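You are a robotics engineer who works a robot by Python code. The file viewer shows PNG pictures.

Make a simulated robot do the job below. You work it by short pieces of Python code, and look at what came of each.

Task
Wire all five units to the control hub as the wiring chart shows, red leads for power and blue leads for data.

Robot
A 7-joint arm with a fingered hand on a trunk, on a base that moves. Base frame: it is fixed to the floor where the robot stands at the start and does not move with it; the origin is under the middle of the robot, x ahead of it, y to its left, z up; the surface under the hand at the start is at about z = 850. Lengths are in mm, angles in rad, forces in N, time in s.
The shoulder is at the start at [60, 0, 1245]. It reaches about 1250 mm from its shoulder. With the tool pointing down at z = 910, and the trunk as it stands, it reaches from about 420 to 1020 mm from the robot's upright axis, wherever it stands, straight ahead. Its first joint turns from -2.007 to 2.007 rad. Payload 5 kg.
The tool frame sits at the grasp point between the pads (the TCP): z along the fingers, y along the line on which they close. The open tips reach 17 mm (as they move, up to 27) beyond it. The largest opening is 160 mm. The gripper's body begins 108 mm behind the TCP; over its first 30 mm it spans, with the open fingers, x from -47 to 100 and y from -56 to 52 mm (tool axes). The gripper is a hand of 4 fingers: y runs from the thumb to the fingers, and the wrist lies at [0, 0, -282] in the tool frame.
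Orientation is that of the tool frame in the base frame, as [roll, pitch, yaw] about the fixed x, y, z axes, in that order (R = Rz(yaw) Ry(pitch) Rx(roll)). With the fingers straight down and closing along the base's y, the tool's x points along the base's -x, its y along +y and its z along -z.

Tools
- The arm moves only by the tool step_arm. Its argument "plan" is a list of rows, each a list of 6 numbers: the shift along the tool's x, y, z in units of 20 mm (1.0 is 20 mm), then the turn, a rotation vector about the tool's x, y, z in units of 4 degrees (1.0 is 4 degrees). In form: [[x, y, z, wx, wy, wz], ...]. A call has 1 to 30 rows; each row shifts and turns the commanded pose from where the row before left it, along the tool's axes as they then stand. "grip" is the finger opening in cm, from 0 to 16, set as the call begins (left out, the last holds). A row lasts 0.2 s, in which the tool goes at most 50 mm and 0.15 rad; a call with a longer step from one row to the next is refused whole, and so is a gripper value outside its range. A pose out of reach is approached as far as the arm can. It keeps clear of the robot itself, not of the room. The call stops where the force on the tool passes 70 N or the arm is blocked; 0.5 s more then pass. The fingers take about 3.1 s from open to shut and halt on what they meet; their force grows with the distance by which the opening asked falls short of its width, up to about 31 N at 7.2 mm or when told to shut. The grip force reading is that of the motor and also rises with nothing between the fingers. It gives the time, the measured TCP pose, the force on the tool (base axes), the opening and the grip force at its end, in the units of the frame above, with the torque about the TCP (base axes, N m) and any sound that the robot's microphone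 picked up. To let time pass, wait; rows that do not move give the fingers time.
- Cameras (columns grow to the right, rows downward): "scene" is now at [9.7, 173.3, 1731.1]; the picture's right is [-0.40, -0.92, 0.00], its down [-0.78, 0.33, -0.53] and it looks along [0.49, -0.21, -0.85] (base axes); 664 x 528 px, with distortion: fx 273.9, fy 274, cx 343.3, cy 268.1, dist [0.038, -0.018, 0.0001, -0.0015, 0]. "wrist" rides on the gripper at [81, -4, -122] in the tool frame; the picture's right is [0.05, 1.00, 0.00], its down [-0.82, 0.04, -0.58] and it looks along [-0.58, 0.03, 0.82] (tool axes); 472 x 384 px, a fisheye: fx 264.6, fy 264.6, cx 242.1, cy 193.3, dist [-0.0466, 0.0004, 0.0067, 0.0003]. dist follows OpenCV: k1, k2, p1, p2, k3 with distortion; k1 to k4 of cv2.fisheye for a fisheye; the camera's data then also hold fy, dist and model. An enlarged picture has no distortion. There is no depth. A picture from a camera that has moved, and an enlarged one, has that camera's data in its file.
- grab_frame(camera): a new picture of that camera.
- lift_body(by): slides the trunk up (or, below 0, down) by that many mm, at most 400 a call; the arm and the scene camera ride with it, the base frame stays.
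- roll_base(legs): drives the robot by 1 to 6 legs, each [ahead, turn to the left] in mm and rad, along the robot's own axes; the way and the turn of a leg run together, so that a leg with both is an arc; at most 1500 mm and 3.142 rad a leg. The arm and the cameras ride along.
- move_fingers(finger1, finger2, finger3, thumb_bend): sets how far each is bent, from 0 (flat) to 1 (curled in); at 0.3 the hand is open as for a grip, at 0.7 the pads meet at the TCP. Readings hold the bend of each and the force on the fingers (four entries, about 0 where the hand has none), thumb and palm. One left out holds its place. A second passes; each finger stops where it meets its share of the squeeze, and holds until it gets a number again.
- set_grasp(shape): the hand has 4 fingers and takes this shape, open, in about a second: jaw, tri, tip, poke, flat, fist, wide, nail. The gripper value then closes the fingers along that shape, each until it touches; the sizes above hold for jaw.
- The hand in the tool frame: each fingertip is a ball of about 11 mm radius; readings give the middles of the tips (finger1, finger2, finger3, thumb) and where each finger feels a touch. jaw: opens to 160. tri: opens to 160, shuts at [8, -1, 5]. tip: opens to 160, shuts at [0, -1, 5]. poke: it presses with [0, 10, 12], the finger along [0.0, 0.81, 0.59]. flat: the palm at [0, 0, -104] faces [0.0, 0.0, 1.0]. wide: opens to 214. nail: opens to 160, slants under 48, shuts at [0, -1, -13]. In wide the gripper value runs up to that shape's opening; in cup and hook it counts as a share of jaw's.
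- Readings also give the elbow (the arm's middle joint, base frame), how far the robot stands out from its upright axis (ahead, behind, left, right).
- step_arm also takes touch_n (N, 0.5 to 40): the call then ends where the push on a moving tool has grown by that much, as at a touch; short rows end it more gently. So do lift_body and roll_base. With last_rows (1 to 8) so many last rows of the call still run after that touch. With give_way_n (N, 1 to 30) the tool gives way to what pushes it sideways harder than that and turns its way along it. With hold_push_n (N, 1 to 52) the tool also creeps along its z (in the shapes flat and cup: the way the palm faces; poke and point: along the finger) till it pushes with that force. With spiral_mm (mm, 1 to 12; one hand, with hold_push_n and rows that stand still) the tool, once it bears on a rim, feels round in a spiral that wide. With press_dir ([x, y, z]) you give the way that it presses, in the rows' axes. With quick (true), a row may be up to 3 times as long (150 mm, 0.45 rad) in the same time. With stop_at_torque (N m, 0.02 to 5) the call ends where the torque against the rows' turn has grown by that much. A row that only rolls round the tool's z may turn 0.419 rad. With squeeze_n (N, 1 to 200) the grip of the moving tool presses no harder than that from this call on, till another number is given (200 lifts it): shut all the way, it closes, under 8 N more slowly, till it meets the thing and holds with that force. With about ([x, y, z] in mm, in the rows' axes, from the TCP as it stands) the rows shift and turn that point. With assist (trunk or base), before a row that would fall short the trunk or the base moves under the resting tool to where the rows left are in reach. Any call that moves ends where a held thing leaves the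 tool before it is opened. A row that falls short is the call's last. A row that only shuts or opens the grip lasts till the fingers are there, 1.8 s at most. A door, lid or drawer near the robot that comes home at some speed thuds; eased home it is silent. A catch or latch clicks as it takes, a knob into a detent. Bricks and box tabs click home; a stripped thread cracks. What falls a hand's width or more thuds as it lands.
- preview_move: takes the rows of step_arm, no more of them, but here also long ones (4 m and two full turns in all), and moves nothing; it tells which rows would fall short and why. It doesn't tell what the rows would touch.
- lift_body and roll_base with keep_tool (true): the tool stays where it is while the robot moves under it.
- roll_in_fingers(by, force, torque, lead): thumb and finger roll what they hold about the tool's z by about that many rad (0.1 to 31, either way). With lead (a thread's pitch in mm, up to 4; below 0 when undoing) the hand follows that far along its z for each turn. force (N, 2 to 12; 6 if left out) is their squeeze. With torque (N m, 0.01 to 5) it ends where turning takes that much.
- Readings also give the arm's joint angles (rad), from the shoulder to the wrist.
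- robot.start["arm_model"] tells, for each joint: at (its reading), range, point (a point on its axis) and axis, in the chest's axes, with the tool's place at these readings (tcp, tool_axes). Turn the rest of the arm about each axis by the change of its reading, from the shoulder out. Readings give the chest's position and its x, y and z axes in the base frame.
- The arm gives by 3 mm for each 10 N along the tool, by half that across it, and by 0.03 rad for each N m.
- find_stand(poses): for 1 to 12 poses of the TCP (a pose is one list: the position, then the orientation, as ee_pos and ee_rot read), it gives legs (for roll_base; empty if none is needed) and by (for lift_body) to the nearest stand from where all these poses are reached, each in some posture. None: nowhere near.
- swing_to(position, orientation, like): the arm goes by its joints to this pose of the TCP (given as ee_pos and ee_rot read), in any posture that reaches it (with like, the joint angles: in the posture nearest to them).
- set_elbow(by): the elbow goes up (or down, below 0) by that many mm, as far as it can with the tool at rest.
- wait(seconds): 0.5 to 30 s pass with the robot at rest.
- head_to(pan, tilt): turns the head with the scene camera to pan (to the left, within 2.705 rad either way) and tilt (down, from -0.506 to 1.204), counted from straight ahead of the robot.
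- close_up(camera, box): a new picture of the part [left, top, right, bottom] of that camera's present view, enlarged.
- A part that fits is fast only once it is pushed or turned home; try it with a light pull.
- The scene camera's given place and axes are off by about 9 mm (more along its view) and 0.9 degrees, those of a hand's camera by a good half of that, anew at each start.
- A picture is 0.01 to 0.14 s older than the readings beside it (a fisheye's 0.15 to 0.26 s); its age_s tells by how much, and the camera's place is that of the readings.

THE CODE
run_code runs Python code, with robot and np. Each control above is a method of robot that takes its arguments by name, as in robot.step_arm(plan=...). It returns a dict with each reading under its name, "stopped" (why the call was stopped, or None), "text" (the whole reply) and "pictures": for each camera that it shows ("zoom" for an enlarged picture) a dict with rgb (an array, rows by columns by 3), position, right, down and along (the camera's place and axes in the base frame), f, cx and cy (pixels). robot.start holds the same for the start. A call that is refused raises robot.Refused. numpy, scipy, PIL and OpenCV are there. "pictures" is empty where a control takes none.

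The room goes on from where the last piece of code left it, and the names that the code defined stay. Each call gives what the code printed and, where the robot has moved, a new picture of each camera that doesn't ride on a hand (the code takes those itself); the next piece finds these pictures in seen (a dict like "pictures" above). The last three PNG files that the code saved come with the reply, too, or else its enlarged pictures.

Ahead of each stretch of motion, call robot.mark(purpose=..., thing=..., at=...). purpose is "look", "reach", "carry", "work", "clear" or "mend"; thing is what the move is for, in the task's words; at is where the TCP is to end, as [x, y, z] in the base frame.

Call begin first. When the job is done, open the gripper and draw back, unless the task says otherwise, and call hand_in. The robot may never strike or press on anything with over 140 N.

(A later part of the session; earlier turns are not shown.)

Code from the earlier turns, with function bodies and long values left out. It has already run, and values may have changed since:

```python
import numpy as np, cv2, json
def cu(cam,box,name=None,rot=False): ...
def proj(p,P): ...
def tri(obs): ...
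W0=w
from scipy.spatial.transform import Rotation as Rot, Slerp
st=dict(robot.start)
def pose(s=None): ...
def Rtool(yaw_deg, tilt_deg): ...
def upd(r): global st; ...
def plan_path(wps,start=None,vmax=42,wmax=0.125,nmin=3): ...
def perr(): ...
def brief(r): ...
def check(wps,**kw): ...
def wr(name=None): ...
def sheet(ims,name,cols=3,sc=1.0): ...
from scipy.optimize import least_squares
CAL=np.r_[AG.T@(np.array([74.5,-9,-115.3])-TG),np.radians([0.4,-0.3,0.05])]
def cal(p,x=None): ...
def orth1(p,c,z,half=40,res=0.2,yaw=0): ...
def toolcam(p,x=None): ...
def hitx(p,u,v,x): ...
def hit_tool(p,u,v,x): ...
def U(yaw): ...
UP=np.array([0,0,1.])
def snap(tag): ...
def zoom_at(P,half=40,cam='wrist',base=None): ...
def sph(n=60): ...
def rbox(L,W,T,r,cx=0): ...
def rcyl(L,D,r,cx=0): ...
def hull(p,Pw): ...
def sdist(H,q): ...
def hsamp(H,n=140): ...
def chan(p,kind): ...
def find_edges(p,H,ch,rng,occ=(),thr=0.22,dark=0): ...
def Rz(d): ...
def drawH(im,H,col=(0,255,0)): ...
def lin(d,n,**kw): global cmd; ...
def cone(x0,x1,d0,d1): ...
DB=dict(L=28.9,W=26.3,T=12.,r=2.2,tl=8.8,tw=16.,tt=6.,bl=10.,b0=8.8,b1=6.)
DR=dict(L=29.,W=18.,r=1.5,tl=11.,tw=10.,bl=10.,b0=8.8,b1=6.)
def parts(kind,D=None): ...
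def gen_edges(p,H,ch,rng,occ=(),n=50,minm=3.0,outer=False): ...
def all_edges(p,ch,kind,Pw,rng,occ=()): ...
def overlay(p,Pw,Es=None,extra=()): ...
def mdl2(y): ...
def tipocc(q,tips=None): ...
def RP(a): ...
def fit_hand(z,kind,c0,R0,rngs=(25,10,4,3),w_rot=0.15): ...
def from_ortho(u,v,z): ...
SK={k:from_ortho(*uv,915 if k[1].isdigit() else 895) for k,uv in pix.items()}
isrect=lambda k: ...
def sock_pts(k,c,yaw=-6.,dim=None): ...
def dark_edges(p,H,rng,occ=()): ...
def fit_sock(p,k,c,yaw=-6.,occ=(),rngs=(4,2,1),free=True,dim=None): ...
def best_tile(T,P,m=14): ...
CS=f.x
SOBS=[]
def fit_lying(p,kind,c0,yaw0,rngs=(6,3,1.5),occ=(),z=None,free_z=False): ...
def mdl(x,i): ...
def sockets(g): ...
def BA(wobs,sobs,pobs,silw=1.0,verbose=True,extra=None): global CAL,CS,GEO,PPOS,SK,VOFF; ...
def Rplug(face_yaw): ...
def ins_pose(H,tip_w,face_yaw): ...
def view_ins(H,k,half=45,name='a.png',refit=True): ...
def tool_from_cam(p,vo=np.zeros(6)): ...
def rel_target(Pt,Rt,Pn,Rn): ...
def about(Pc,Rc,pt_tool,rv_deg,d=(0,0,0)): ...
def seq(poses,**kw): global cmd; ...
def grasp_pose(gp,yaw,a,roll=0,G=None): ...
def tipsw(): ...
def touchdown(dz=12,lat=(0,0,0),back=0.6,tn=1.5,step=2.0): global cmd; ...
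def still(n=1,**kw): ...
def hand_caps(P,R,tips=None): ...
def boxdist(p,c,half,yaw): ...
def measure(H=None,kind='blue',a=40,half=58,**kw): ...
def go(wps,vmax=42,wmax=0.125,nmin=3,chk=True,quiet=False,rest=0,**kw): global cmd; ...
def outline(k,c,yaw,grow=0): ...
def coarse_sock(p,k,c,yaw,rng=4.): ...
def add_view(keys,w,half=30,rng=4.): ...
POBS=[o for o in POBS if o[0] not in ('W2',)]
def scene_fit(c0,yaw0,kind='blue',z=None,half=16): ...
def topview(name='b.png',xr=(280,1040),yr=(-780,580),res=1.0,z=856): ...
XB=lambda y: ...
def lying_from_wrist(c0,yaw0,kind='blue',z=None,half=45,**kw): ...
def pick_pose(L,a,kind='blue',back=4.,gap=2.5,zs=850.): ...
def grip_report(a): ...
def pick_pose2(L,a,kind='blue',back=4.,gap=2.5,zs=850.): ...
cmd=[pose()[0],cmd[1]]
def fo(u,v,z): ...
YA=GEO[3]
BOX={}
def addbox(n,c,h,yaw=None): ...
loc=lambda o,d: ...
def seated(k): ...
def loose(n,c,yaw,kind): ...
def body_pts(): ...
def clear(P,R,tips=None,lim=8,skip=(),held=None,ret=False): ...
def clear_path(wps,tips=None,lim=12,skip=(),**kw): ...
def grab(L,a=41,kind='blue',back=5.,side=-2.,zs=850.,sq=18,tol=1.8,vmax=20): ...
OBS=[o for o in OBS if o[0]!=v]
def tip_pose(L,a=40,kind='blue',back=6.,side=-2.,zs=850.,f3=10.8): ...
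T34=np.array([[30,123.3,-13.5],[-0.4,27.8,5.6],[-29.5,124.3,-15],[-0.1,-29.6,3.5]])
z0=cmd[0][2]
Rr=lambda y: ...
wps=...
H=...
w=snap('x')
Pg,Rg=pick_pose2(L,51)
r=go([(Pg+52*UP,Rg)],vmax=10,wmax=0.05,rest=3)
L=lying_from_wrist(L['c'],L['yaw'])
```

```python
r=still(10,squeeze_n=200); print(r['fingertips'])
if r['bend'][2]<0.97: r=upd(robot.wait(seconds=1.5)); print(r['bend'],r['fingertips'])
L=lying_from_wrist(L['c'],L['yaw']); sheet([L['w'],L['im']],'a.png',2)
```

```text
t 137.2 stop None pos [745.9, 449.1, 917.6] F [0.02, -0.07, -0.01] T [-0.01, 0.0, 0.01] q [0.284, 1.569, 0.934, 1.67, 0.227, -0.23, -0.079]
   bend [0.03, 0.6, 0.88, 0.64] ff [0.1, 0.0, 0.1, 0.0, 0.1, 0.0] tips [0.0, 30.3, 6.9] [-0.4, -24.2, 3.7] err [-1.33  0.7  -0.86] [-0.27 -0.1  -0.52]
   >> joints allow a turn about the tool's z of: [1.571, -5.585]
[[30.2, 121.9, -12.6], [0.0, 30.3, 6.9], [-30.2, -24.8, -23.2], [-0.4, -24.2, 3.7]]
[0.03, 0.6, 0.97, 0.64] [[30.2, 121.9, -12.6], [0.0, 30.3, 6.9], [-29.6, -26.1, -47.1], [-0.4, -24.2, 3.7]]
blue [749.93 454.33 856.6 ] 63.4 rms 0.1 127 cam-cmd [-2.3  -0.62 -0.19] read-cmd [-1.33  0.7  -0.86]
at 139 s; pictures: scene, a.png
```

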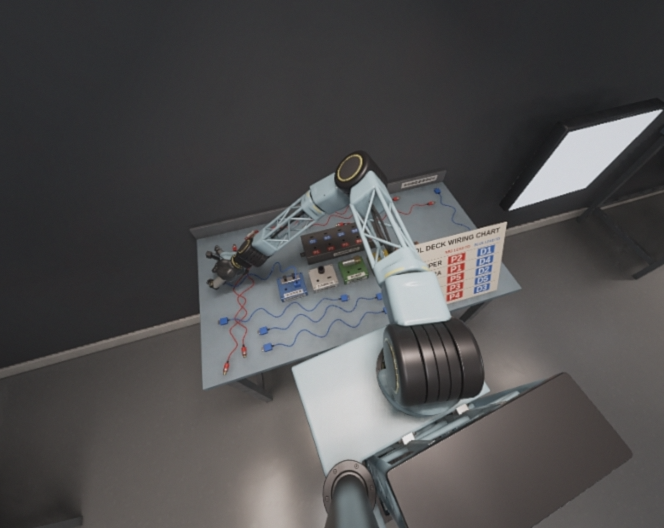

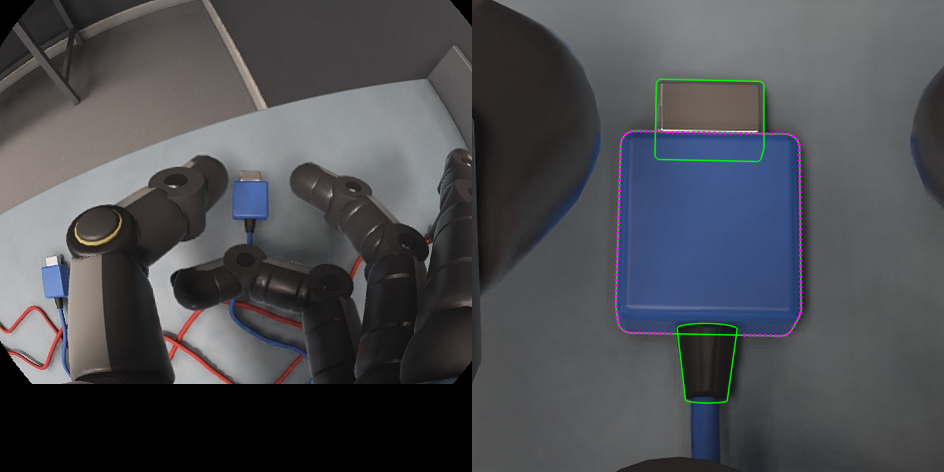

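```python
def f_pose(L,a=51,kind='blue',back=5.,gap=2.5,side=-4.,zs=850.):
    t=np.array(st['fingertips']); hw=(DB if kind=='blue' else DR)['W']/2
    yc=t[3][1]+10.2+hw+gap; yf=yc-gap+hw+8.7; ar=np.radians(a)
    nf=5.8*np.sin(ar)+17.9*np.cos(ar); nt=8.0*np.sin(ar)+18.6*np.cos(ar); ph=(nt-nf)/(yf-t[3][1]+4)
    roll=np.degrees(ph)-perr()[1]@U(L['yaw']); Gt=np.array([0,yc,4.5]); h0=nf+ph*yf
    gp=L['c']*[1,1,0]-back*U(L['yaw'])+[0,0,zs+h0-4.5*np.cos(ar)-ph*yc]
    P,R=grasp_pose(gp,L['yaw']+side,a,roll,Gt); return P-L['off']*[1,1,0],R
def fgrab(L,a=51,kind='blue',back=5.,side=-4.,zs=850.,tol=2.6,vmax=20,gap=2.5):
    Pg,Rg=f_pose(L,a,kind,back,gap,side,zs); print('clearance',clear(Pg,Rg,skip=('table',)))
    r=go([(Pg+5*UP,Rg)],vmax=vmax,quiet=True)
    if r['stopped']: return None
    zc=pose()[0][2]-Pg[2]
    r=touchdown(8,back=-1.2,step=1.6,tn=2.0); dz=pose()[0][2]-Pg[2]; print('height over plan: before %.1f after %.1f'%(zc,dz),(tipsw()-[0,0,zs])[:,2])
    if dz>tol or (r.get('touch') and r['touch'][2] is not None): print('CHECK'); return None
    return fclose(a,kind,zs)
def fclose(a,kind,zs=850.):
    r=upd(robot.move_fingers(finger2=0.85)); brief(r); grip_report(a); print((tipsw()-[0,0,zs])[:,2])
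    H=measure(kind=kind,a=a); t=np.array(st['fingertips']); print('   balls in plug frame',H['R'].T@(t[1]-H['c']),H['R'].T@(t[3]-H['c'])); return H
H=fgrab(L)
sheet([H['z'],H['im']] if H else [wr()],'a.png',2)
```

```text
clearance {}
t 141.9 stop None pos [745.8, 449.1, 868.2] F [-1.2, -0.7, 3.4] T [-0.04, -0.11, -0.03] q [0.295, 1.698, 0.96, 1.614, 0.199, -0.286, -0.113]
   bend [0.02, 0.6, 1.0, 0.64] ff [0.0, 3.5, 0.0, 0.1, 0.2, 0.0] tips [-0.7, 29.8, 4.8] [-0.4, -24.2, 3.7] err [0. 0. 0.] [ 0.15 -0.01 -0.17]
   >> touch: [-, [-5.7, 29.4, 19.5], -, -]
   >> joints allow a turn about the tool's z of: [1.047, -5.585]
   >> a touch in row 3; it went on from row 6
height over plan: before 4.3 after 1.5 [43.62 13.2  29.31 16.75]
t 143.1 stop None pos [745.7, 448.7, 867.4] F [0.47, -0.45, 2.46] T [-0.05, -0.04, -0.04] q [0.297, 1.698, 0.96, 1.614, 0.197, -0.288, -0.113]
   bend [0.02, 0.65, 1.0, 0.64] ff [0.0, 3.6, 0.0, 0.0, 1.6, 0.0] tips [0.6, 20.5, 6.5] [-0.4, -24.2, 3.7] err [-0.1 -0.4 -0.8] [ 0.15 -0.01 -0.05]
   >> touch: [-, [-4.1, 15.4, 13.2], -, [-0.8, -14.3, 6.6]]
contacts/tilt [([-4.1, 15.4, 13.2], 52.1), ([-0.8, -14.3, 6.6], 14.7)] forces 3.6 1.6 span 44.7
[42.52 12.79 28.51 15.95]
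in hand: c [-3.98 -0.46 14.17] tip [10.4  -2.75 31.98] pitch a 51.1 side -5.7 roll -3.2 rms 0.74 [80, 26, 24]
   grip in plug frame [-4.42  0.54  8.91]
   balls in plug frame [ -5.17 -20.98   7.23] [-3.51 23.66 10.69]
at 143 s; pictures: scene, a.png
```

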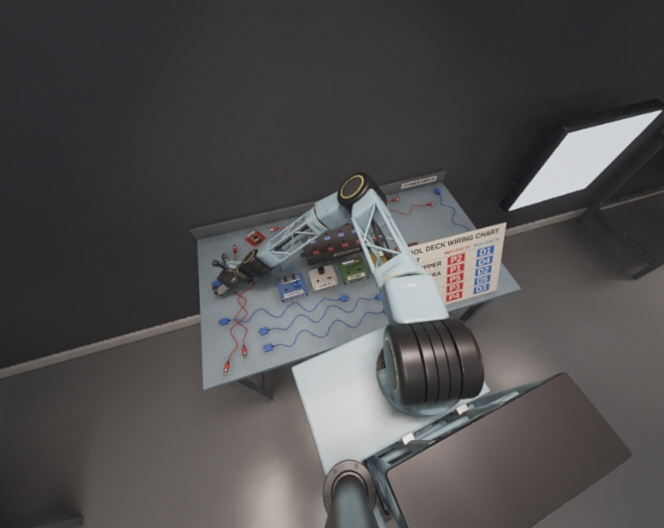

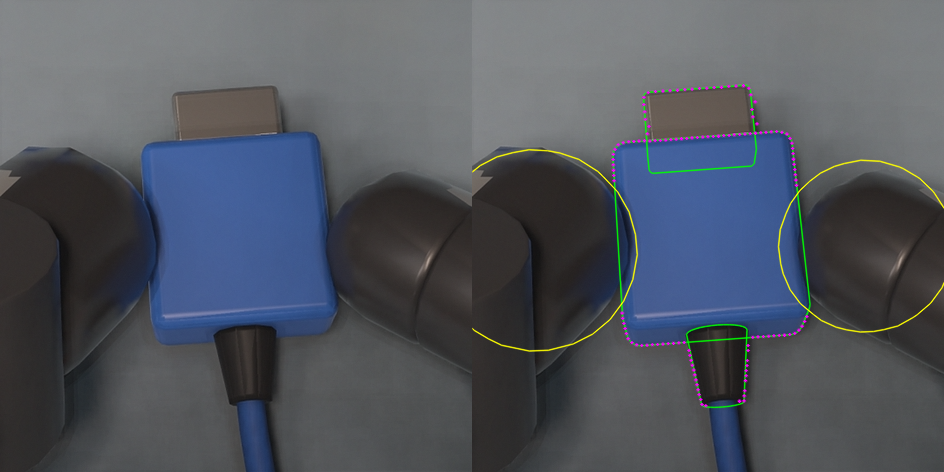

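```python
def hand_report(H,a=51):
    H=measure(H); t=np.array(st['fingertips']); print('   balls in plug frame',H['R'].T@(t[1]-H['c']),H['R'].T@(t[3]-H['c'])); return H
r=still(3); grip_report(51); H=hand_report(H); sheet([H['z'],H['im']],'a.png',2)
```

```text
t 144.2 stop None pos [745.5, 448.8, 867.5] F [0.38, -0.16, 2.56] T [0.0, -0.07, -0.05] q [0.297, 1.698, 0.96, 1.614, 0.197, -0.288, -0.113]
   bend [0.02, 0.65, 1.0, 0.64] ff [0.0, 4.2, 0.0, 0.1, 1.7, 0.0] tips [0.6, 20.5, 6.5] [-0.4, -24.2, 3.7] err [-0.3 -0.3 -0.7] [ 0.15 -0.01 -0.05]
   >> touch: [-, [-4.3, 16.4, 11.6], -, [-0.9, -13.7, 7.5]]
   >> joints allow a turn about the tool's z of: [1.047, -5.585]
contacts/tilt [([-4.3, 16.4, 11.6], 56.4), ([-0.9, -13.7, 7.5], 17.1)] forces 4.2 1.7 span 44.7
in hand: c [-4.02  0.03 14.35] tip [10.24 -2.18 32.27] pitch a 51.5 side -5.5 roll -3.2 rms 0.67 [82, 26, 21]
   grip in plug frame [-4.55  1.02  9.06]
   balls in plug frame [ -5.22 -20.51   7.38] [-3.73 24.13 10.83]
at 144 s; pictures: scene, a.png
```

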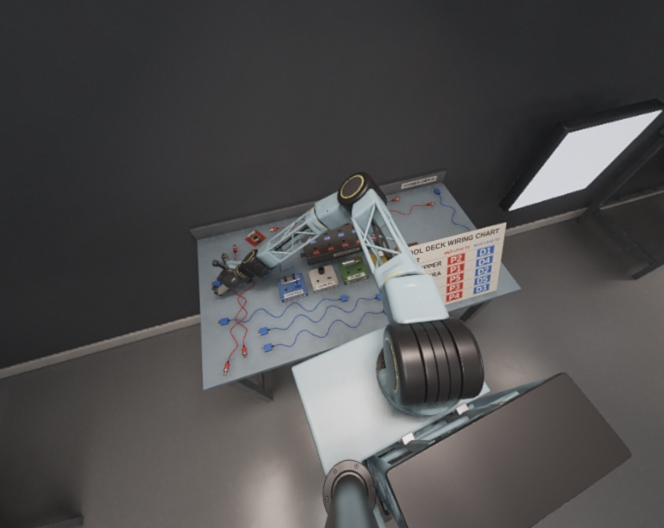

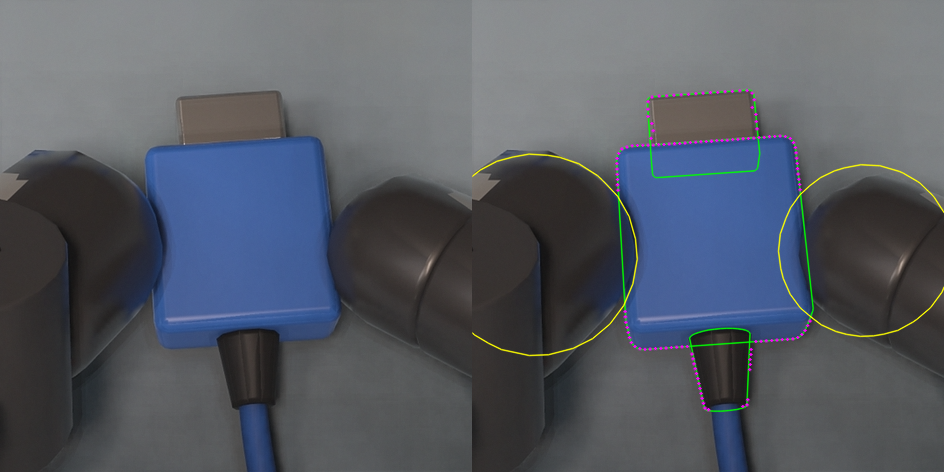

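```python
r=lin([0,0,1.5],1,squeeze_n=16)
r=upd(robot.move_fingers(finger2=0.85,thumb_bend=0.8)); brief(r); grip_report(51)
H=hand_report(H); sheet([H['z'],H['im']],'a.png',2)
```

```text
t 144.9 stop None pos [745.3, 448.7, 868.0] F [0.7, -0.5, -0.7] T [-0.06, -0.01, 0.0] q [0.295, 1.696, 0.958, 1.614, 0.199, -0.286, -0.113]
   bend [0.02, 0.65, 1.0, 0.64] ff [0.0, 2.1, 0.0, 0.0, 1.9, 0.0] tips [0.1, 20.2, 5.9] [-0.2, -26.0, 4.2] err [-0.5 -0.4 -1.7] [ 0.    0.18 -0.14]
   >> touch: [-, [-0.9, 10.5, 6.7], -, [-1.2, -14.9, 6.9]]
   >> joints allow a turn about the tool's z of: [1.047, -5.585]
t 145.8 stop None pos [745.5, 448.5, 868.4] F [-0.17, 0.0, 1.06] T [-0.03, 0.0, -0.01] q [0.295, 1.696, 0.958, 1.616, 0.199, -0.286, -0.113]
   bend [0.02, 0.63, 1.0, 0.65] ff [0.0, 9.8, 0.0, 0.0, 9.4, 0.0] tips [0.0, 22.2, 7.2] [-0.9, -19.9, 2.5] err [-0.3 -0.6 -1.3] [ 0.08 -0.01 -0.15]
   >> touch: [-, [-0.6, 15.8, 6.1], -, [-1.1, -11.1, 6.1]]
contacts/tilt [([-0.6, 15.8, 6.1], -4.7), ([-1.1, -11.1, 6.1], 17.4)] forces 9.8 9.4 span 42.1
in hand: c [-4.28  2.89 14.66] tip [ 9.9  -0.78 32.4 ] pitch a 51.4 side -9.2 roll -0.3 rms 0.72 [73, 26, 27]
   grip in plug frame [-5.06  1.72  9.12]
   balls in plug frame [ -6.19 -18.61   7.9 ] [-3.67 23.62 10.36]
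at 146 s; pictures: scene, a.png
```

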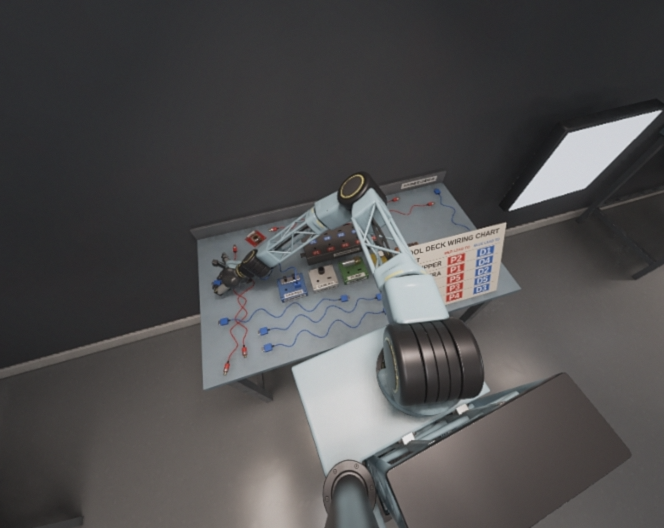

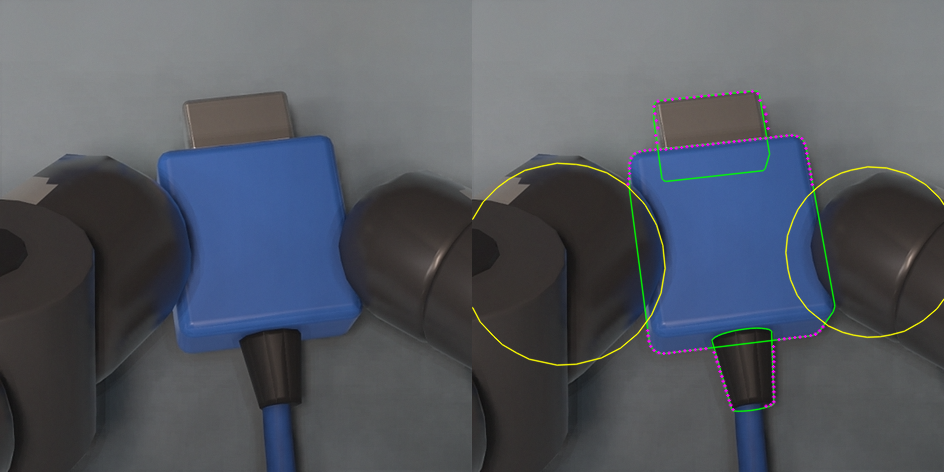

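```python
robot.mark(purpose='carry',thing='gripper unit blue lead to hub socket D1',at=[768,10,960])
Ph,Rh=ins_pose(H,SK['D1']+14*UP,YA+180); print(Ph,clear(*ins_pose(H,SK['D1']-10*UP,YA+180)))
wps=[(cmd[0]+[0,-5,35],Rtool(61,45)),(np.array([765,350,955.]),Rtool(80,-12)),(np.array([768,180,985.]),Rtool(135,-34)),(Ph+[0,25,28],Rh),(Ph,Rh)]
print(clear_path(wps,None,vmax=38,wmax=0.13),check(wps),len(plan_path(wps,vmax=38,wmax=0.13)))
r=go(wps,vmax=38,wmax=0.13,rest=2)
w=snap('D1 hover'); H2=hand_report(H)
v,ims=add_view(['D1','P1','D2','P2','P3','D3'],w)
sheet([w,H2['im'],zoom_at(SK['D1']+6*UP,36,base=cal(w))],'a.png',3); sheet(ims or [w],'b.png',3)
```

```text
[765.73   7.36 956.73] {'thumb/hub': 4.4}
{} every row is in reach 25
t 151.8 stop None pos [764.8, 5.1, 955.4] F [0.21, -0.22, -0.37] T [-0.01, -0.05, 0.0] q [-0.604, 1.22, -0.705, 2.054, -0.496, -0.82, -0.361]
   bend [0.02, 0.64, 1.0, 0.65] ff [0.0, 8.8, 0.0, 0.0, 8.0, 0.1] tips [0.0, 22.2, 7.2] [-0.9, -19.9, 2.5] err [-0.93 -2.26 -1.33] [ 0.1  -0.13 -0.15]
   >> touch: [-, [-1.8, 15.2, 6.5], -, [-2.7, -11.5, 7.1]]
   >> joints allow a turn about the tool's z of: [6.283, -1.745]
in hand: c [-5.46  2.19 16.18] tip [10.03 -1.04 32.86] pitch a 47.1 side -8.1 roll -1.4 rms 0.87 [56, 28, 32]
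   grip in plug frame [-4.81  0.66 11.4 ]
   balls in plug frame [ -5.65 -19.64   9.65] [-3.75 22.54 13.19]
D1 [-0.41 -0.41  0.  ] 0.24 60 2.5 True
P1 [-0.16 -0.16  0.  ] 0.37 60 2.5 True
D2 [-0.32  0.01  0.  ] 0.2 41 1.44 True
P2 [-0.19  0.17  0.  ] 0.35 60 2.5 True
D3 [-0.35 -0.    0.  ] 0.31 60 2.5 True
at 152 s; pictures: scene, a.png, b.png
```

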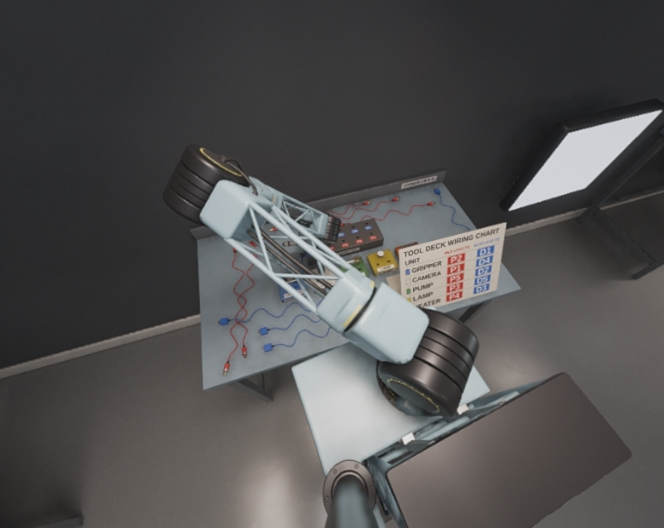

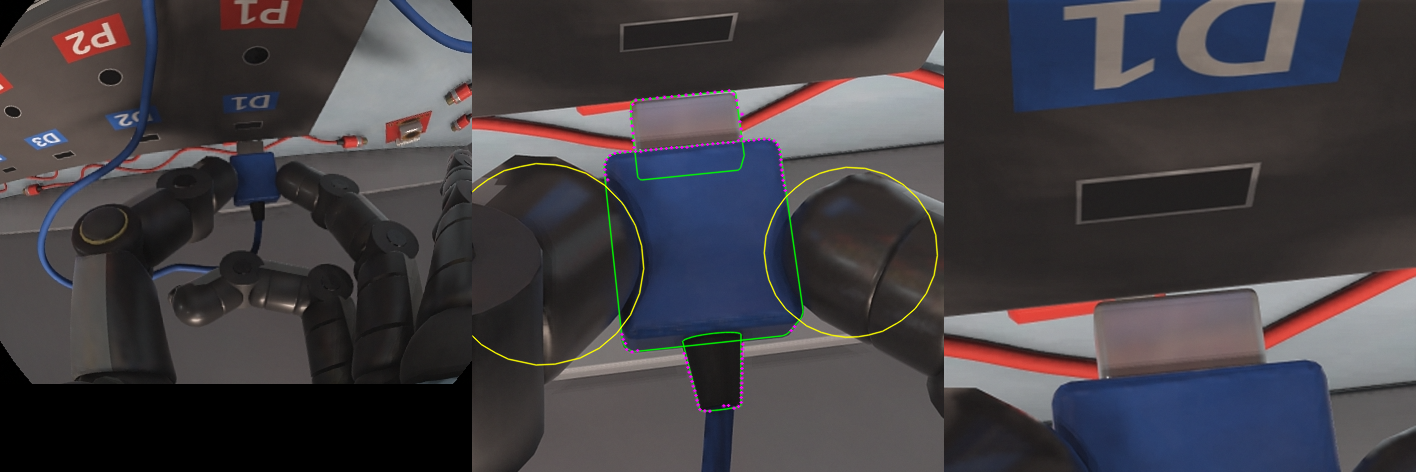

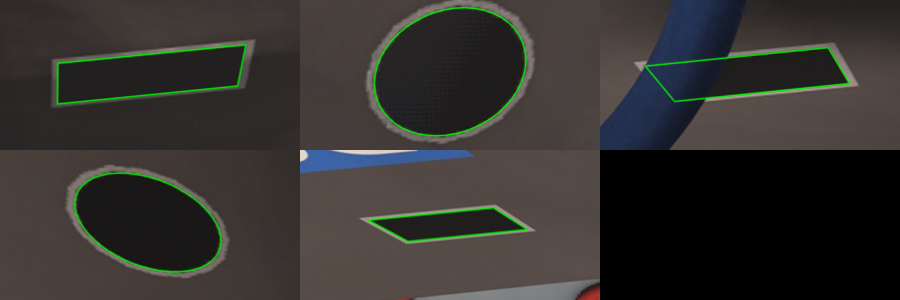

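```python
OBS=[o for o in OBS if not(o[0]==v and o[1]=='D2')]
BA(OBS,SOBS,POBS,verbose=False)
def fit_multi(H,show_=True):
    kind=H['kind']; D=DB if kind=='blue' else DR; PP=parts(kind); c0,R0=H['c'],H['R']; Z=[]
    for off in (D['L']/2+1,-D['L']/2-2):
        u,v=proj(toolcam(W0),c0+R0[:,0]*off)[0]; z=cu('wrist',[int(u-39),int(v-39),int(u-39)+78,int(v-39)+78]); q=toolcam(z); Z.append((q,chan(z,kind),tipocc(q)))
    def M(x):
        R=R0@Rot.from_rotvec(np.radians(x[3:])).as_matrix(); return [P_@R.T+c0+x[:3] for P_ in PP],c0+x[:3],R
    x=np.zeros(6)
    for rng in (6,4,3):
        Es=[all_edges(q,ch,kind,M(x)[0],rng,occ) for q,ch,occ in Z]
        f=least_squares(lambda x:np.concatenate([sdist(hull(q,P_),E) for (q,_,_),E3 in zip(Z,Es) for P_,E in zip(M(x)[0],E3) if len(E)]+[x[:3]*0.05,x[3:]*0.15]),x,loss='soft_l1',f_scale=0.7); x=f.x
    Pw,c,R=M(x); tip=c+R[:,0]*(D['L']/2+D['tl']); t=np.array(st['fingertips'])
    print('fine: c',c,'tip',tip,'a %.1f'%np.degrees(np.arctan2(R[2,0],R[0,0])),'side %.1f'%np.degrees(np.arcsin(R[1,0])),'roll %.1f'%np.degrees(np.arcsin(R[1,2])),'med %.2f'%np.median(abs(f.fun)),'grip',R.T@((t[1]+t[3])/2-c))
    return dict(c=c,R=R,tip=tip,kind=kind,ims=[overlay(q,Pw,E3) for (q,_,_),E3 in zip(Z,Es)])
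H3=fit_multi(H2); sheet(H3['ims'],'a.png',2,1.7)
Pt,Rt=tool_from_cam(w,VOFF[v])
for HH in (H2,H3): print('tip-socket',(Pt+Rt@HH['tip']-SK['D1'])@Rz(YA),'axis',Rt@HH['R'][:,0],'face',np.degrees(np.arctan2(*(Rt@HH['R'][:,2])[[1,0]])))
print('true-cmd',Pt-cmd[0])
```

```text
cam tool [  74.37   -9.68 -113.01] [0.21 0.3  0.18] sd [0.5  0.48 0.49] [0.16 0.11 0.09] scene [-3.82 -3.72 -9.14] [-0.34 -0.37  0.65]
GEO [717.05  16.76 911.29  -6.22  66.01  61.99 584.81 196.18 887.03 135.03  50.07] sd [0.74 0.67 0.67 0.11 0.14 0.19 0.68 0.71 0.53 0.26 0.15] [10.29 13.17]
fine: c [-5.23  2.18 15.73] tip [10.12 -1.04 32.56] a 47.6 side -8.0 roll -1.0 med 0.44 grip [-4.63  1.49 10.89]
tip-socket [-1.98 -1.27 12.98] axis [-0.07  0.02 -1.  ] face 175.34307489761846
tip-socket [-2.23 -1.3  13.16] axis [-0.06  0.02 -1.  ] face 174.92613146066603
true-cmd [-2.38 -0.83 -0.83]
at 152 s; pictures: a.png
```

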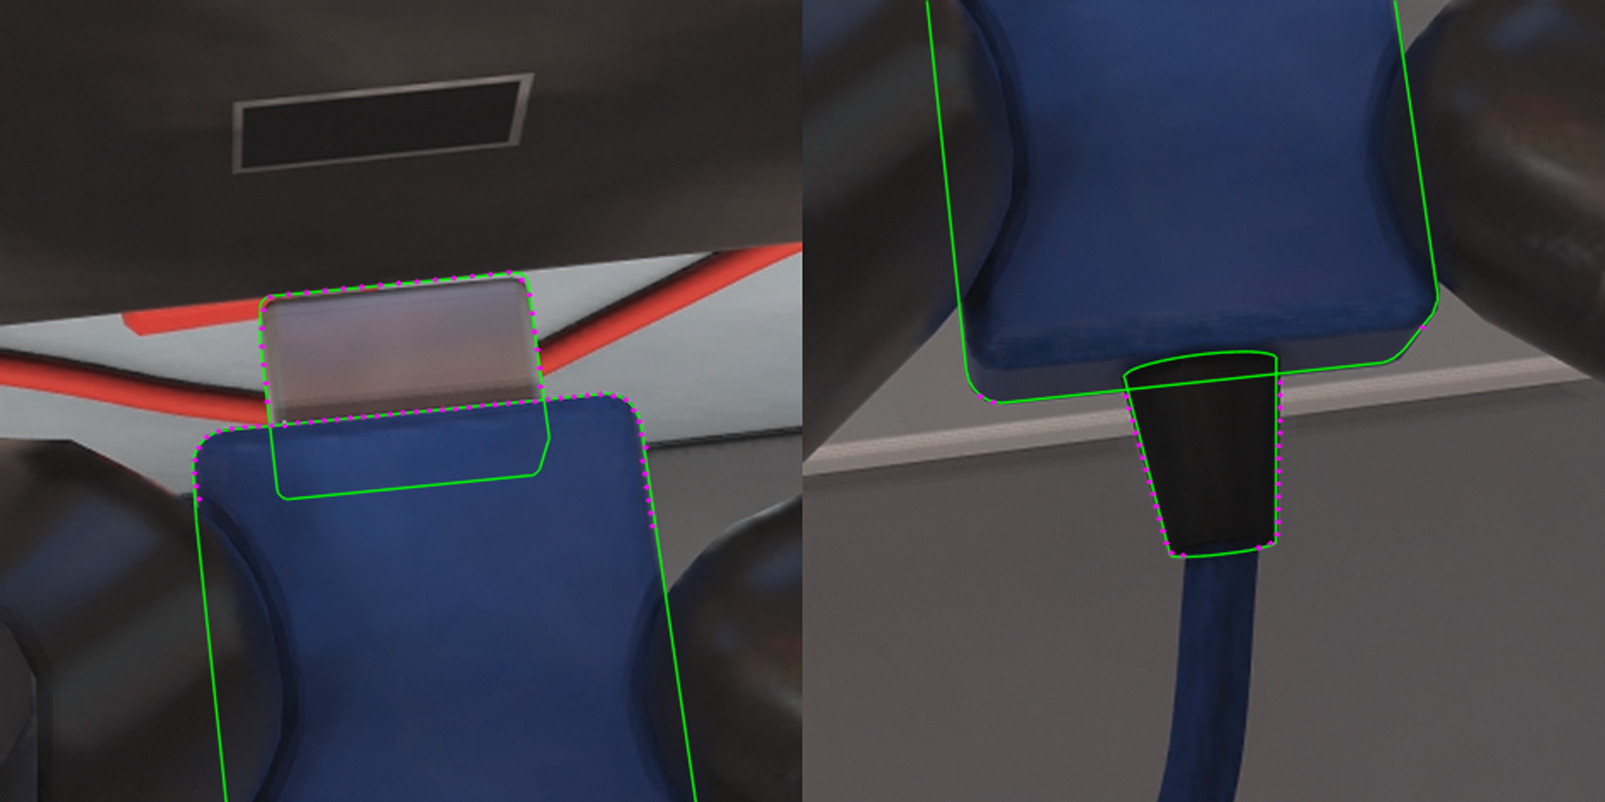

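```python
robot.mark(purpose='work',thing='push blue plug into hub socket D1',at=[768,8,935])
def local_pose(keys,w,prior=1.0):
    """tool pose from the sockets seen in this picture (grid fixed)"""
    n0=len(OBS); v,ims=add_view(keys,w); obs=OBS[n0:]
    def rs(x):
        out=[x[:3]/prior,x[3:]/0.002]
        for _,k,p,uv in obs:
            q=cal(p,CAL+x); out.append((proj(q,SK[k])[0]-uv)*((SK[k]-q['position'])@q['along'])/q['f']/0.12)
        return np.concatenate(out)
    f=least_squares(rs,np.zeros(6),loss='soft_l1',x_scale=[1,1,1,.003,.003,.003]); return (*tool_from_cam(w,f.x),ims)
def status(H,k,keys,fine=True,face=None):
    w=snap('ins '+k); H=measure(H); Hf=fit_multi(H) if fine else H
    Pt,Rt,ims=local_pose(keys,w); d=(Pt+Rt@Hf['tip']-SK[k]); Rw=Rt@Hf['R']
    print('TIP-SOCKET (hub axes)',d@Rz(YA),'axis deg',np.degrees(Rw[:,0]@Rz(YA))[:2],'face %.1f'%np.degrees(np.arctan2(Rw[1,2],Rw[0,2])),'true-cmd',Pt-cmd[0])
    sheet([w,H['im'],zoom_at(SK[k]+3*UP,30,base=cal(w))],'a.png',3); return Hf,Pt,Rt
Pn,Rn=ins_pose(H3,SK['D1']+2.2*UP,YA+180)
r=go([rel_target(Pt,Rt,Pn,Rn)],vmax=10,nmin=2,rest=1)
H4,Pt,Rt=status(H3,'D1',['D1','P1','P2','D3'])
```

```text
t 153.1 stop None pos [765.2, 8.0, 943.6] F [-0.2, 0.9, 0.6] T [-0.01, 0.01, -0.01] q [-0.646, 1.276, -0.71, 2.058, -0.361, -0.853, -0.403]
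   bend [0.02, 0.64, 1.0, 0.65] ff [0.0, 8.8, 0.0, 0.0, 7.9, 0.1] tips [0.0, 22.2, 7.2] [-0.9, -19.9, 2.5] err [-1.1  -1.43 -1.43] [-0.01 -0.05 -0.27]
   >> touch: [-, [-1.6, 14.8, 7.6], -, [-2.6, -11.2, 6.9]]
   >> joints allow a turn about the tool's z of: [6.109, -1.571]
in hand: c [-6.63  2.32 18.89] tip [ 9.77 -1.03 34.67] pitch a 43.9 side -8.4 roll 0.9 rms 1.88 [71, 27, 26]
   grip in plug frame [-5.17  1.37 14.38]
fine: c [-5.36  2.15 16.07] tip [10.6  -1.12 32.3 ] a 45.5 side -8.2 roll -0.7 med 0.57 grip [-4.36  1.49 11.39]
D1 [ 2.42 -1.38  0.  ] 0.23 60 2.18 True
P1 [ 1.75 -1.16  0.  ] 0.37 60 2.5 True
P2 [ 1.59 -1.63  0.  ] 0.21 60 2.5 True
D3 [ 2.01 -2.35  0.  ] 0.33 60 2.5 True
TIP-SOCKET (hub axes) [-0.38  0.04  2.76] axis deg [-2.17 -0.02] face 173.9 true-cmd [-2.21 -0.83 -0.13]
at 153 s; pictures: scene, a.png
```

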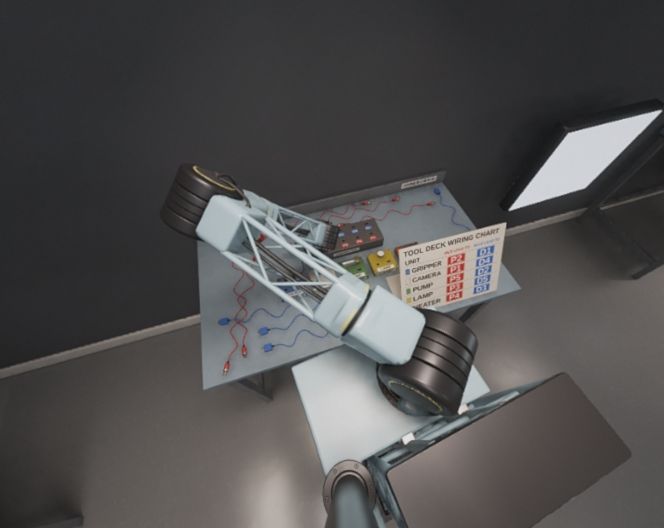

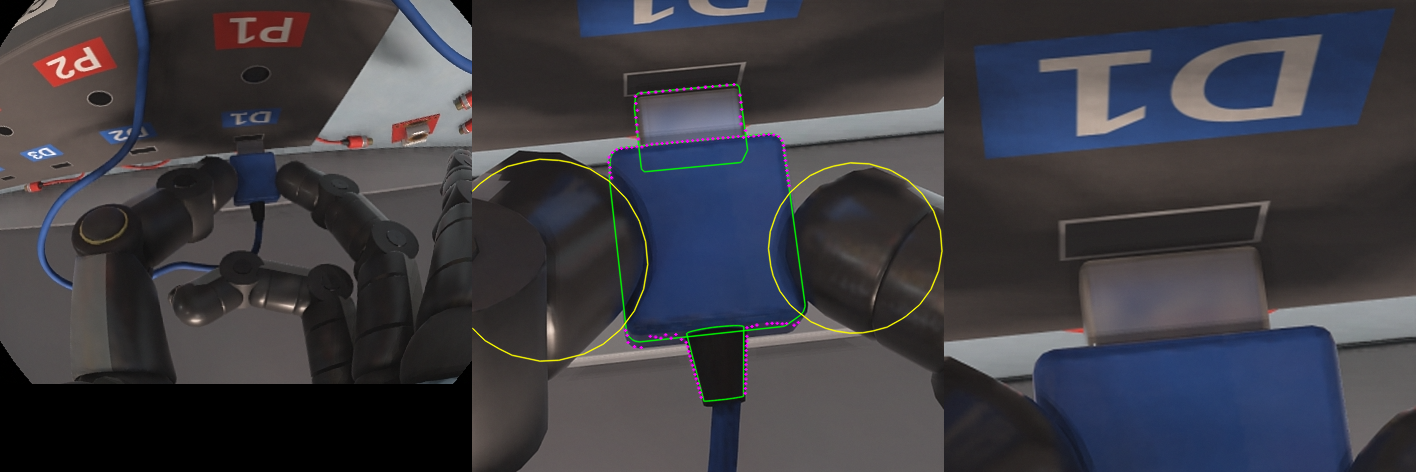

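```python
def enter(H,k,Pt,Rt,depth=7.,aim=(0.35,0),tn=3.,lead=0.,face=None,step=1.6):
    face=YA+180 if face is None else face
    h=(Pt+Rt@H['tip']-SK[k])[2]; tgt=SK[k]+Rz(face+180)@np.array([aim[0],aim[1],0])
    Pn,Rn=ins_pose(H,tgt+max(h-1.2,1.0)*UP,face); P1_,R1_=rel_target(Pt,Rt,Pn,Rn); h1=max(h-1.2,1.0)
    global ZS; ZS=P1_[2]-h1+(pose()[0]-cmd[0])[2]
    n=int(np.ceil((h1+depth)/step)); r=seq([(P1_,R1_)]+[(P1_-UP*(h1+depth)*i/n,R1_) for i in range(1,n+1)],touch_n=tn)
    print('depth about %.1f'%(ZS-r['ee_pos'][2])); return r
r=enter(H4,'D1',Pt,Rt,depth=6.5,aim=(0.45,0))
w=snap('x'); sheet([w,cu('wrist',[195,120,310,235]),zoom_at(SK['D1']+3*UP,30,base=cal(w))],'a.png',3)
```

```text
t 154.6 stop stopped in row 6: the held thing left the tool; the commanded pose is now the measured one pos [765.3, 9.3, 938.8] F [0.5, 1.1, 0.4] T [0.0, -0.03, 0.01] q [-0.658, 1.307, -0.71, 2.059, -0.295, -0.895, -0.426]
   bend [0.02, 0.72, 1.0, 0.39] ff [0.0, 0.1, 0.0, 0.0, 0.1, 0.0] tips [0.0, 8.8, 2.5] [0.8, -12.3, -0.5] err [0. 0. 0.] [ 0.05 -0.16 -0.2 ]
   >> joints allow a turn about the tool's z of: [5.934, -1.396]
   >> stopped in row 6: the held thing left the tool; the commanded pose is now the measured one
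depth about 1.5
at 155 s; pictures: scene, a.png
```

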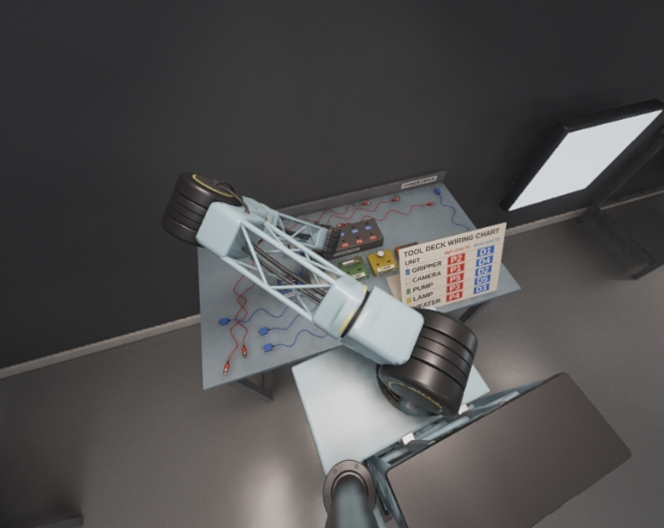

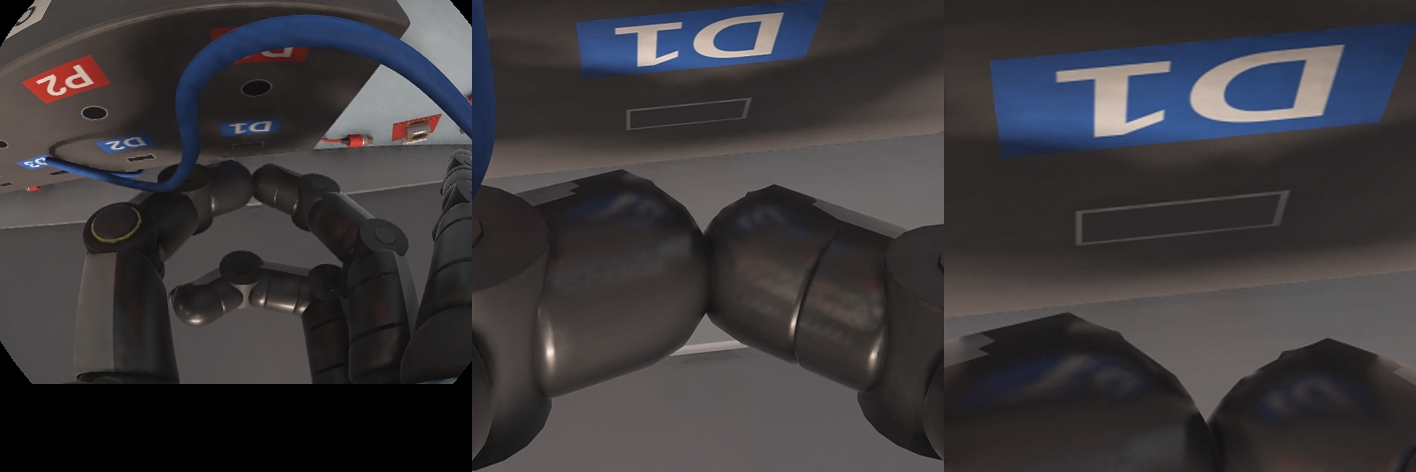

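```python
robot.mark(purpose='mend',thing='blue plug that fell behind the hub',at=[835,0,1010])
wps=[(cmd[0]+[5,0,45],cmd[1]),(np.array([830,0,1010.]),Rtool(100,5))]; print(check(wps),clear_path(wps,T34))
r=go(wps,grip=3.4,rest=1)
w=snap('x'); T=topview('b.png',xr=(520,1040),yr=(-350,400),res=0.6); sheet([w,cu('wrist',[130,100,370,340])],'a.png',2,1.5)
```

```text
every row is in reach {}
t 158.2 stop None pos [831.6, -1.7, 1009.8] F [-0.2, -0.4, 0.2] T [-0.01, 0.0, -0.02] q [0.265, 1.061, 0.37, 1.431, -0.358, 0.731, 0.026]
   bend [0.01, 0.61, 0.01, 0.61] ff [0.0, 0.0, 0.0, 0.0, 0.0, 0.0] tips [-0.5, 28.6, 5.9] [-0.5, -30.5, 3.5] err [ 1.6 -1.7 -0.2] [ 0.11 -0.07 -0.14]
   >> joints allow a turn about the tool's z of: [3.84, -3.491]
at 158 s; pictures: scene, b.png, a.png
```

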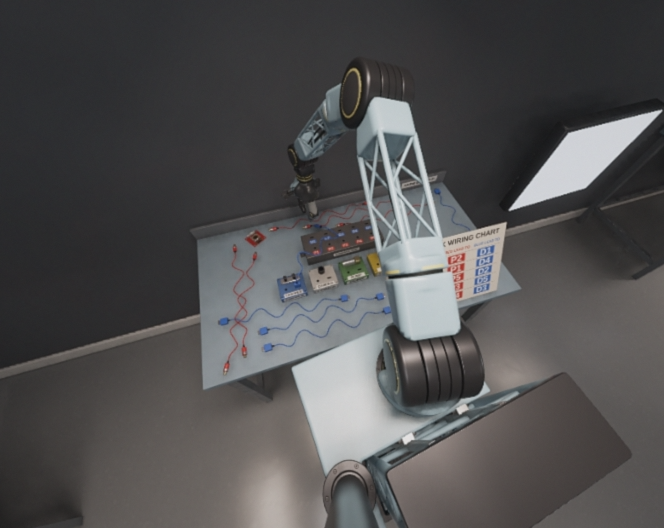

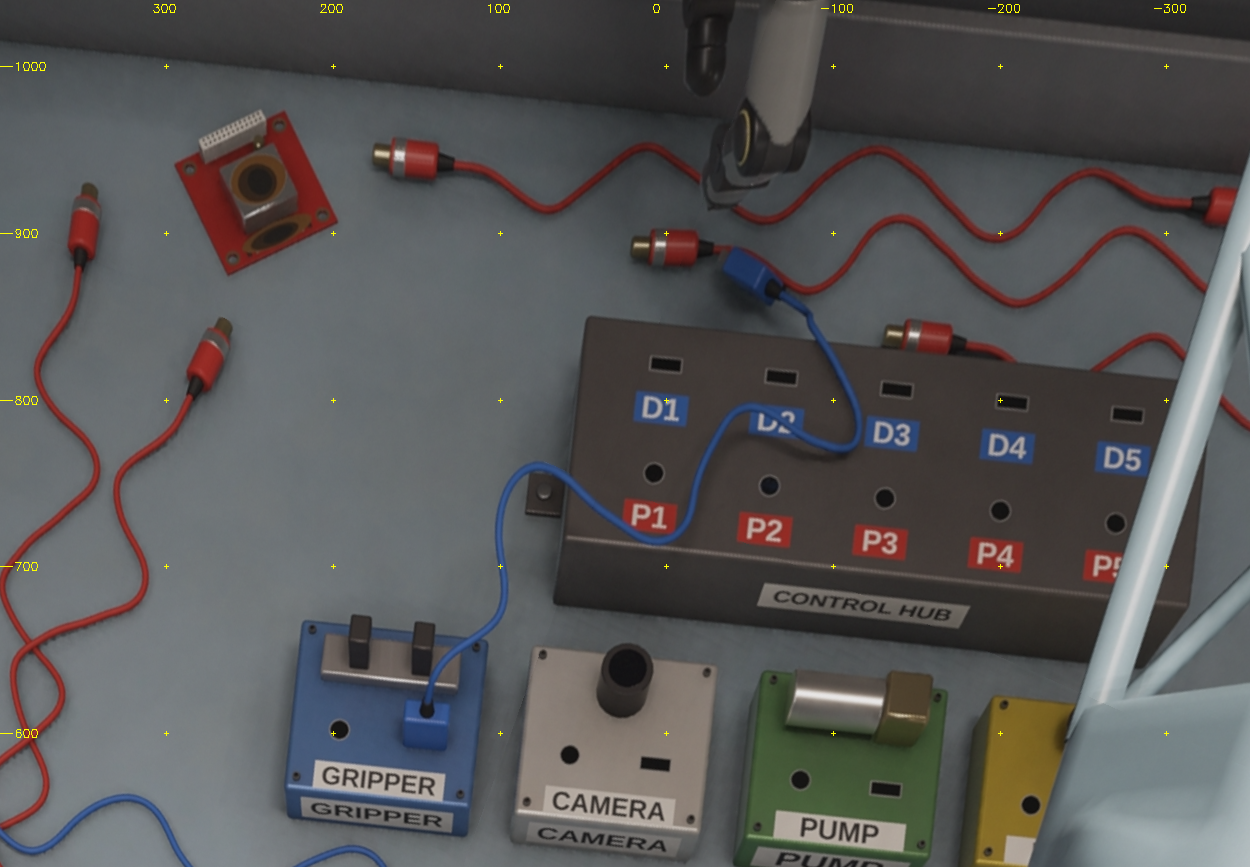

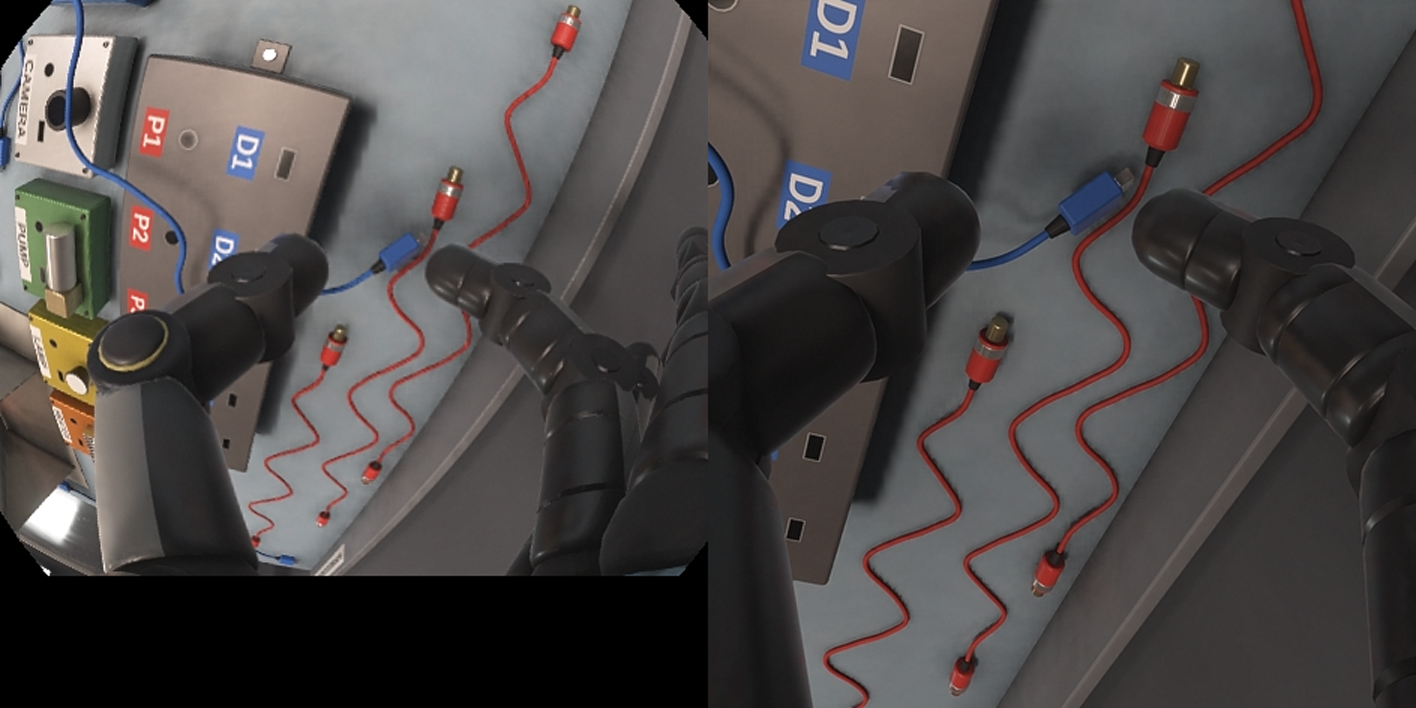

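```python
def scene_now(): return cal(robot.grab_frame(camera='scene')['pictures']['scene'],CS)
def fit6(views,kind,c0,R0,rngs=(4,2,1,0.7),occs=None):
    PP=parts(kind); chs=[chan(p,kind) for p in views]; x=np.zeros(6+2*(len(views)-1))
    def M(x,i):
        R=R0@Rot.from_rotvec(np.radians(x[3:6])).as_matrix(); c=c0+x[:3]
        d=0 if i==0 else views[i]['right']*x[4+2*i]+views[i]['down']*x[5+2*i]
        return [P_@R.T+c+d for P_ in PP],c,R
    for j,rng in enumerate(rngs):
        Es=[]
        for i,(p,ch) in enumerate(zip(views,chs)):
            sc=p['f']/((c0-p['position'])@p['along']); E=all_edges(p,ch,kind,M(x,i)[0],max(2.5,rng*sc),occs[i] if occs else ())
            if j==0: E[1]=E[1][:0]; E[2]=E[2][:0]
            Es.append(E)
        f=least_squares(lambda x:np.concatenate([sdist(hull(p,P_),E) for i,p in enumerate(views) for P_,E in zip(M(x,i)[0],Es[i]) if len(E)]+[x[:3]*0.05,x[3:6]*0.05,x[6:]*3]),x,loss='soft_l1',f_scale=0.7); x=f.x
    _,c,R=M(x,0); print('c',c,'axis yaw %.1f pitch-down %.1f'%(np.degrees(np.arctan2(R[1,0],R[0,0])),-np.degrees(np.arcsin(R[2,0]))),'y',R[:,1],'z',R[:,2],'med %.2f'%np.median(abs(f.fun)),x[6:])
    return dict(c=c,R=R,kind=kind,ims=[overlay(p,M(x,i)[0],Es[i]) for i,p in enumerate(views)])
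Sn=scene_now(); w=wr(); c0,e=tri([(cal(w),267,167),(Sn,*proj(Sn,[875,-49,856])[0])]); print(c0,e)
za=cal(zoom_at(c0,30,base=cal(w))); zb=cal(zoom_at(c0,12,'scene',base=Sn),CS)
R0=Rz(55)@Rot.from_euler('y',10,degrees=True).as_matrix()@Rot.from_euler('x',90,degrees=True).as_matrix()
F=fit6([za,zb],'blue',c0,R0); sheet(F['ims'],'a.png',2,1.4)
```

```text
[865.28 -46.92 868.09] [0.58, 0.58]
c [864.57 -47.61 871.26] axis yaw 46.7 pitch-down 10.8 y [-0.06  0.3   0.95] z [ 0.74 -0.63  0.24] med 0.81 [0.4  5.24]
at 158 s; pictures: a.png
```

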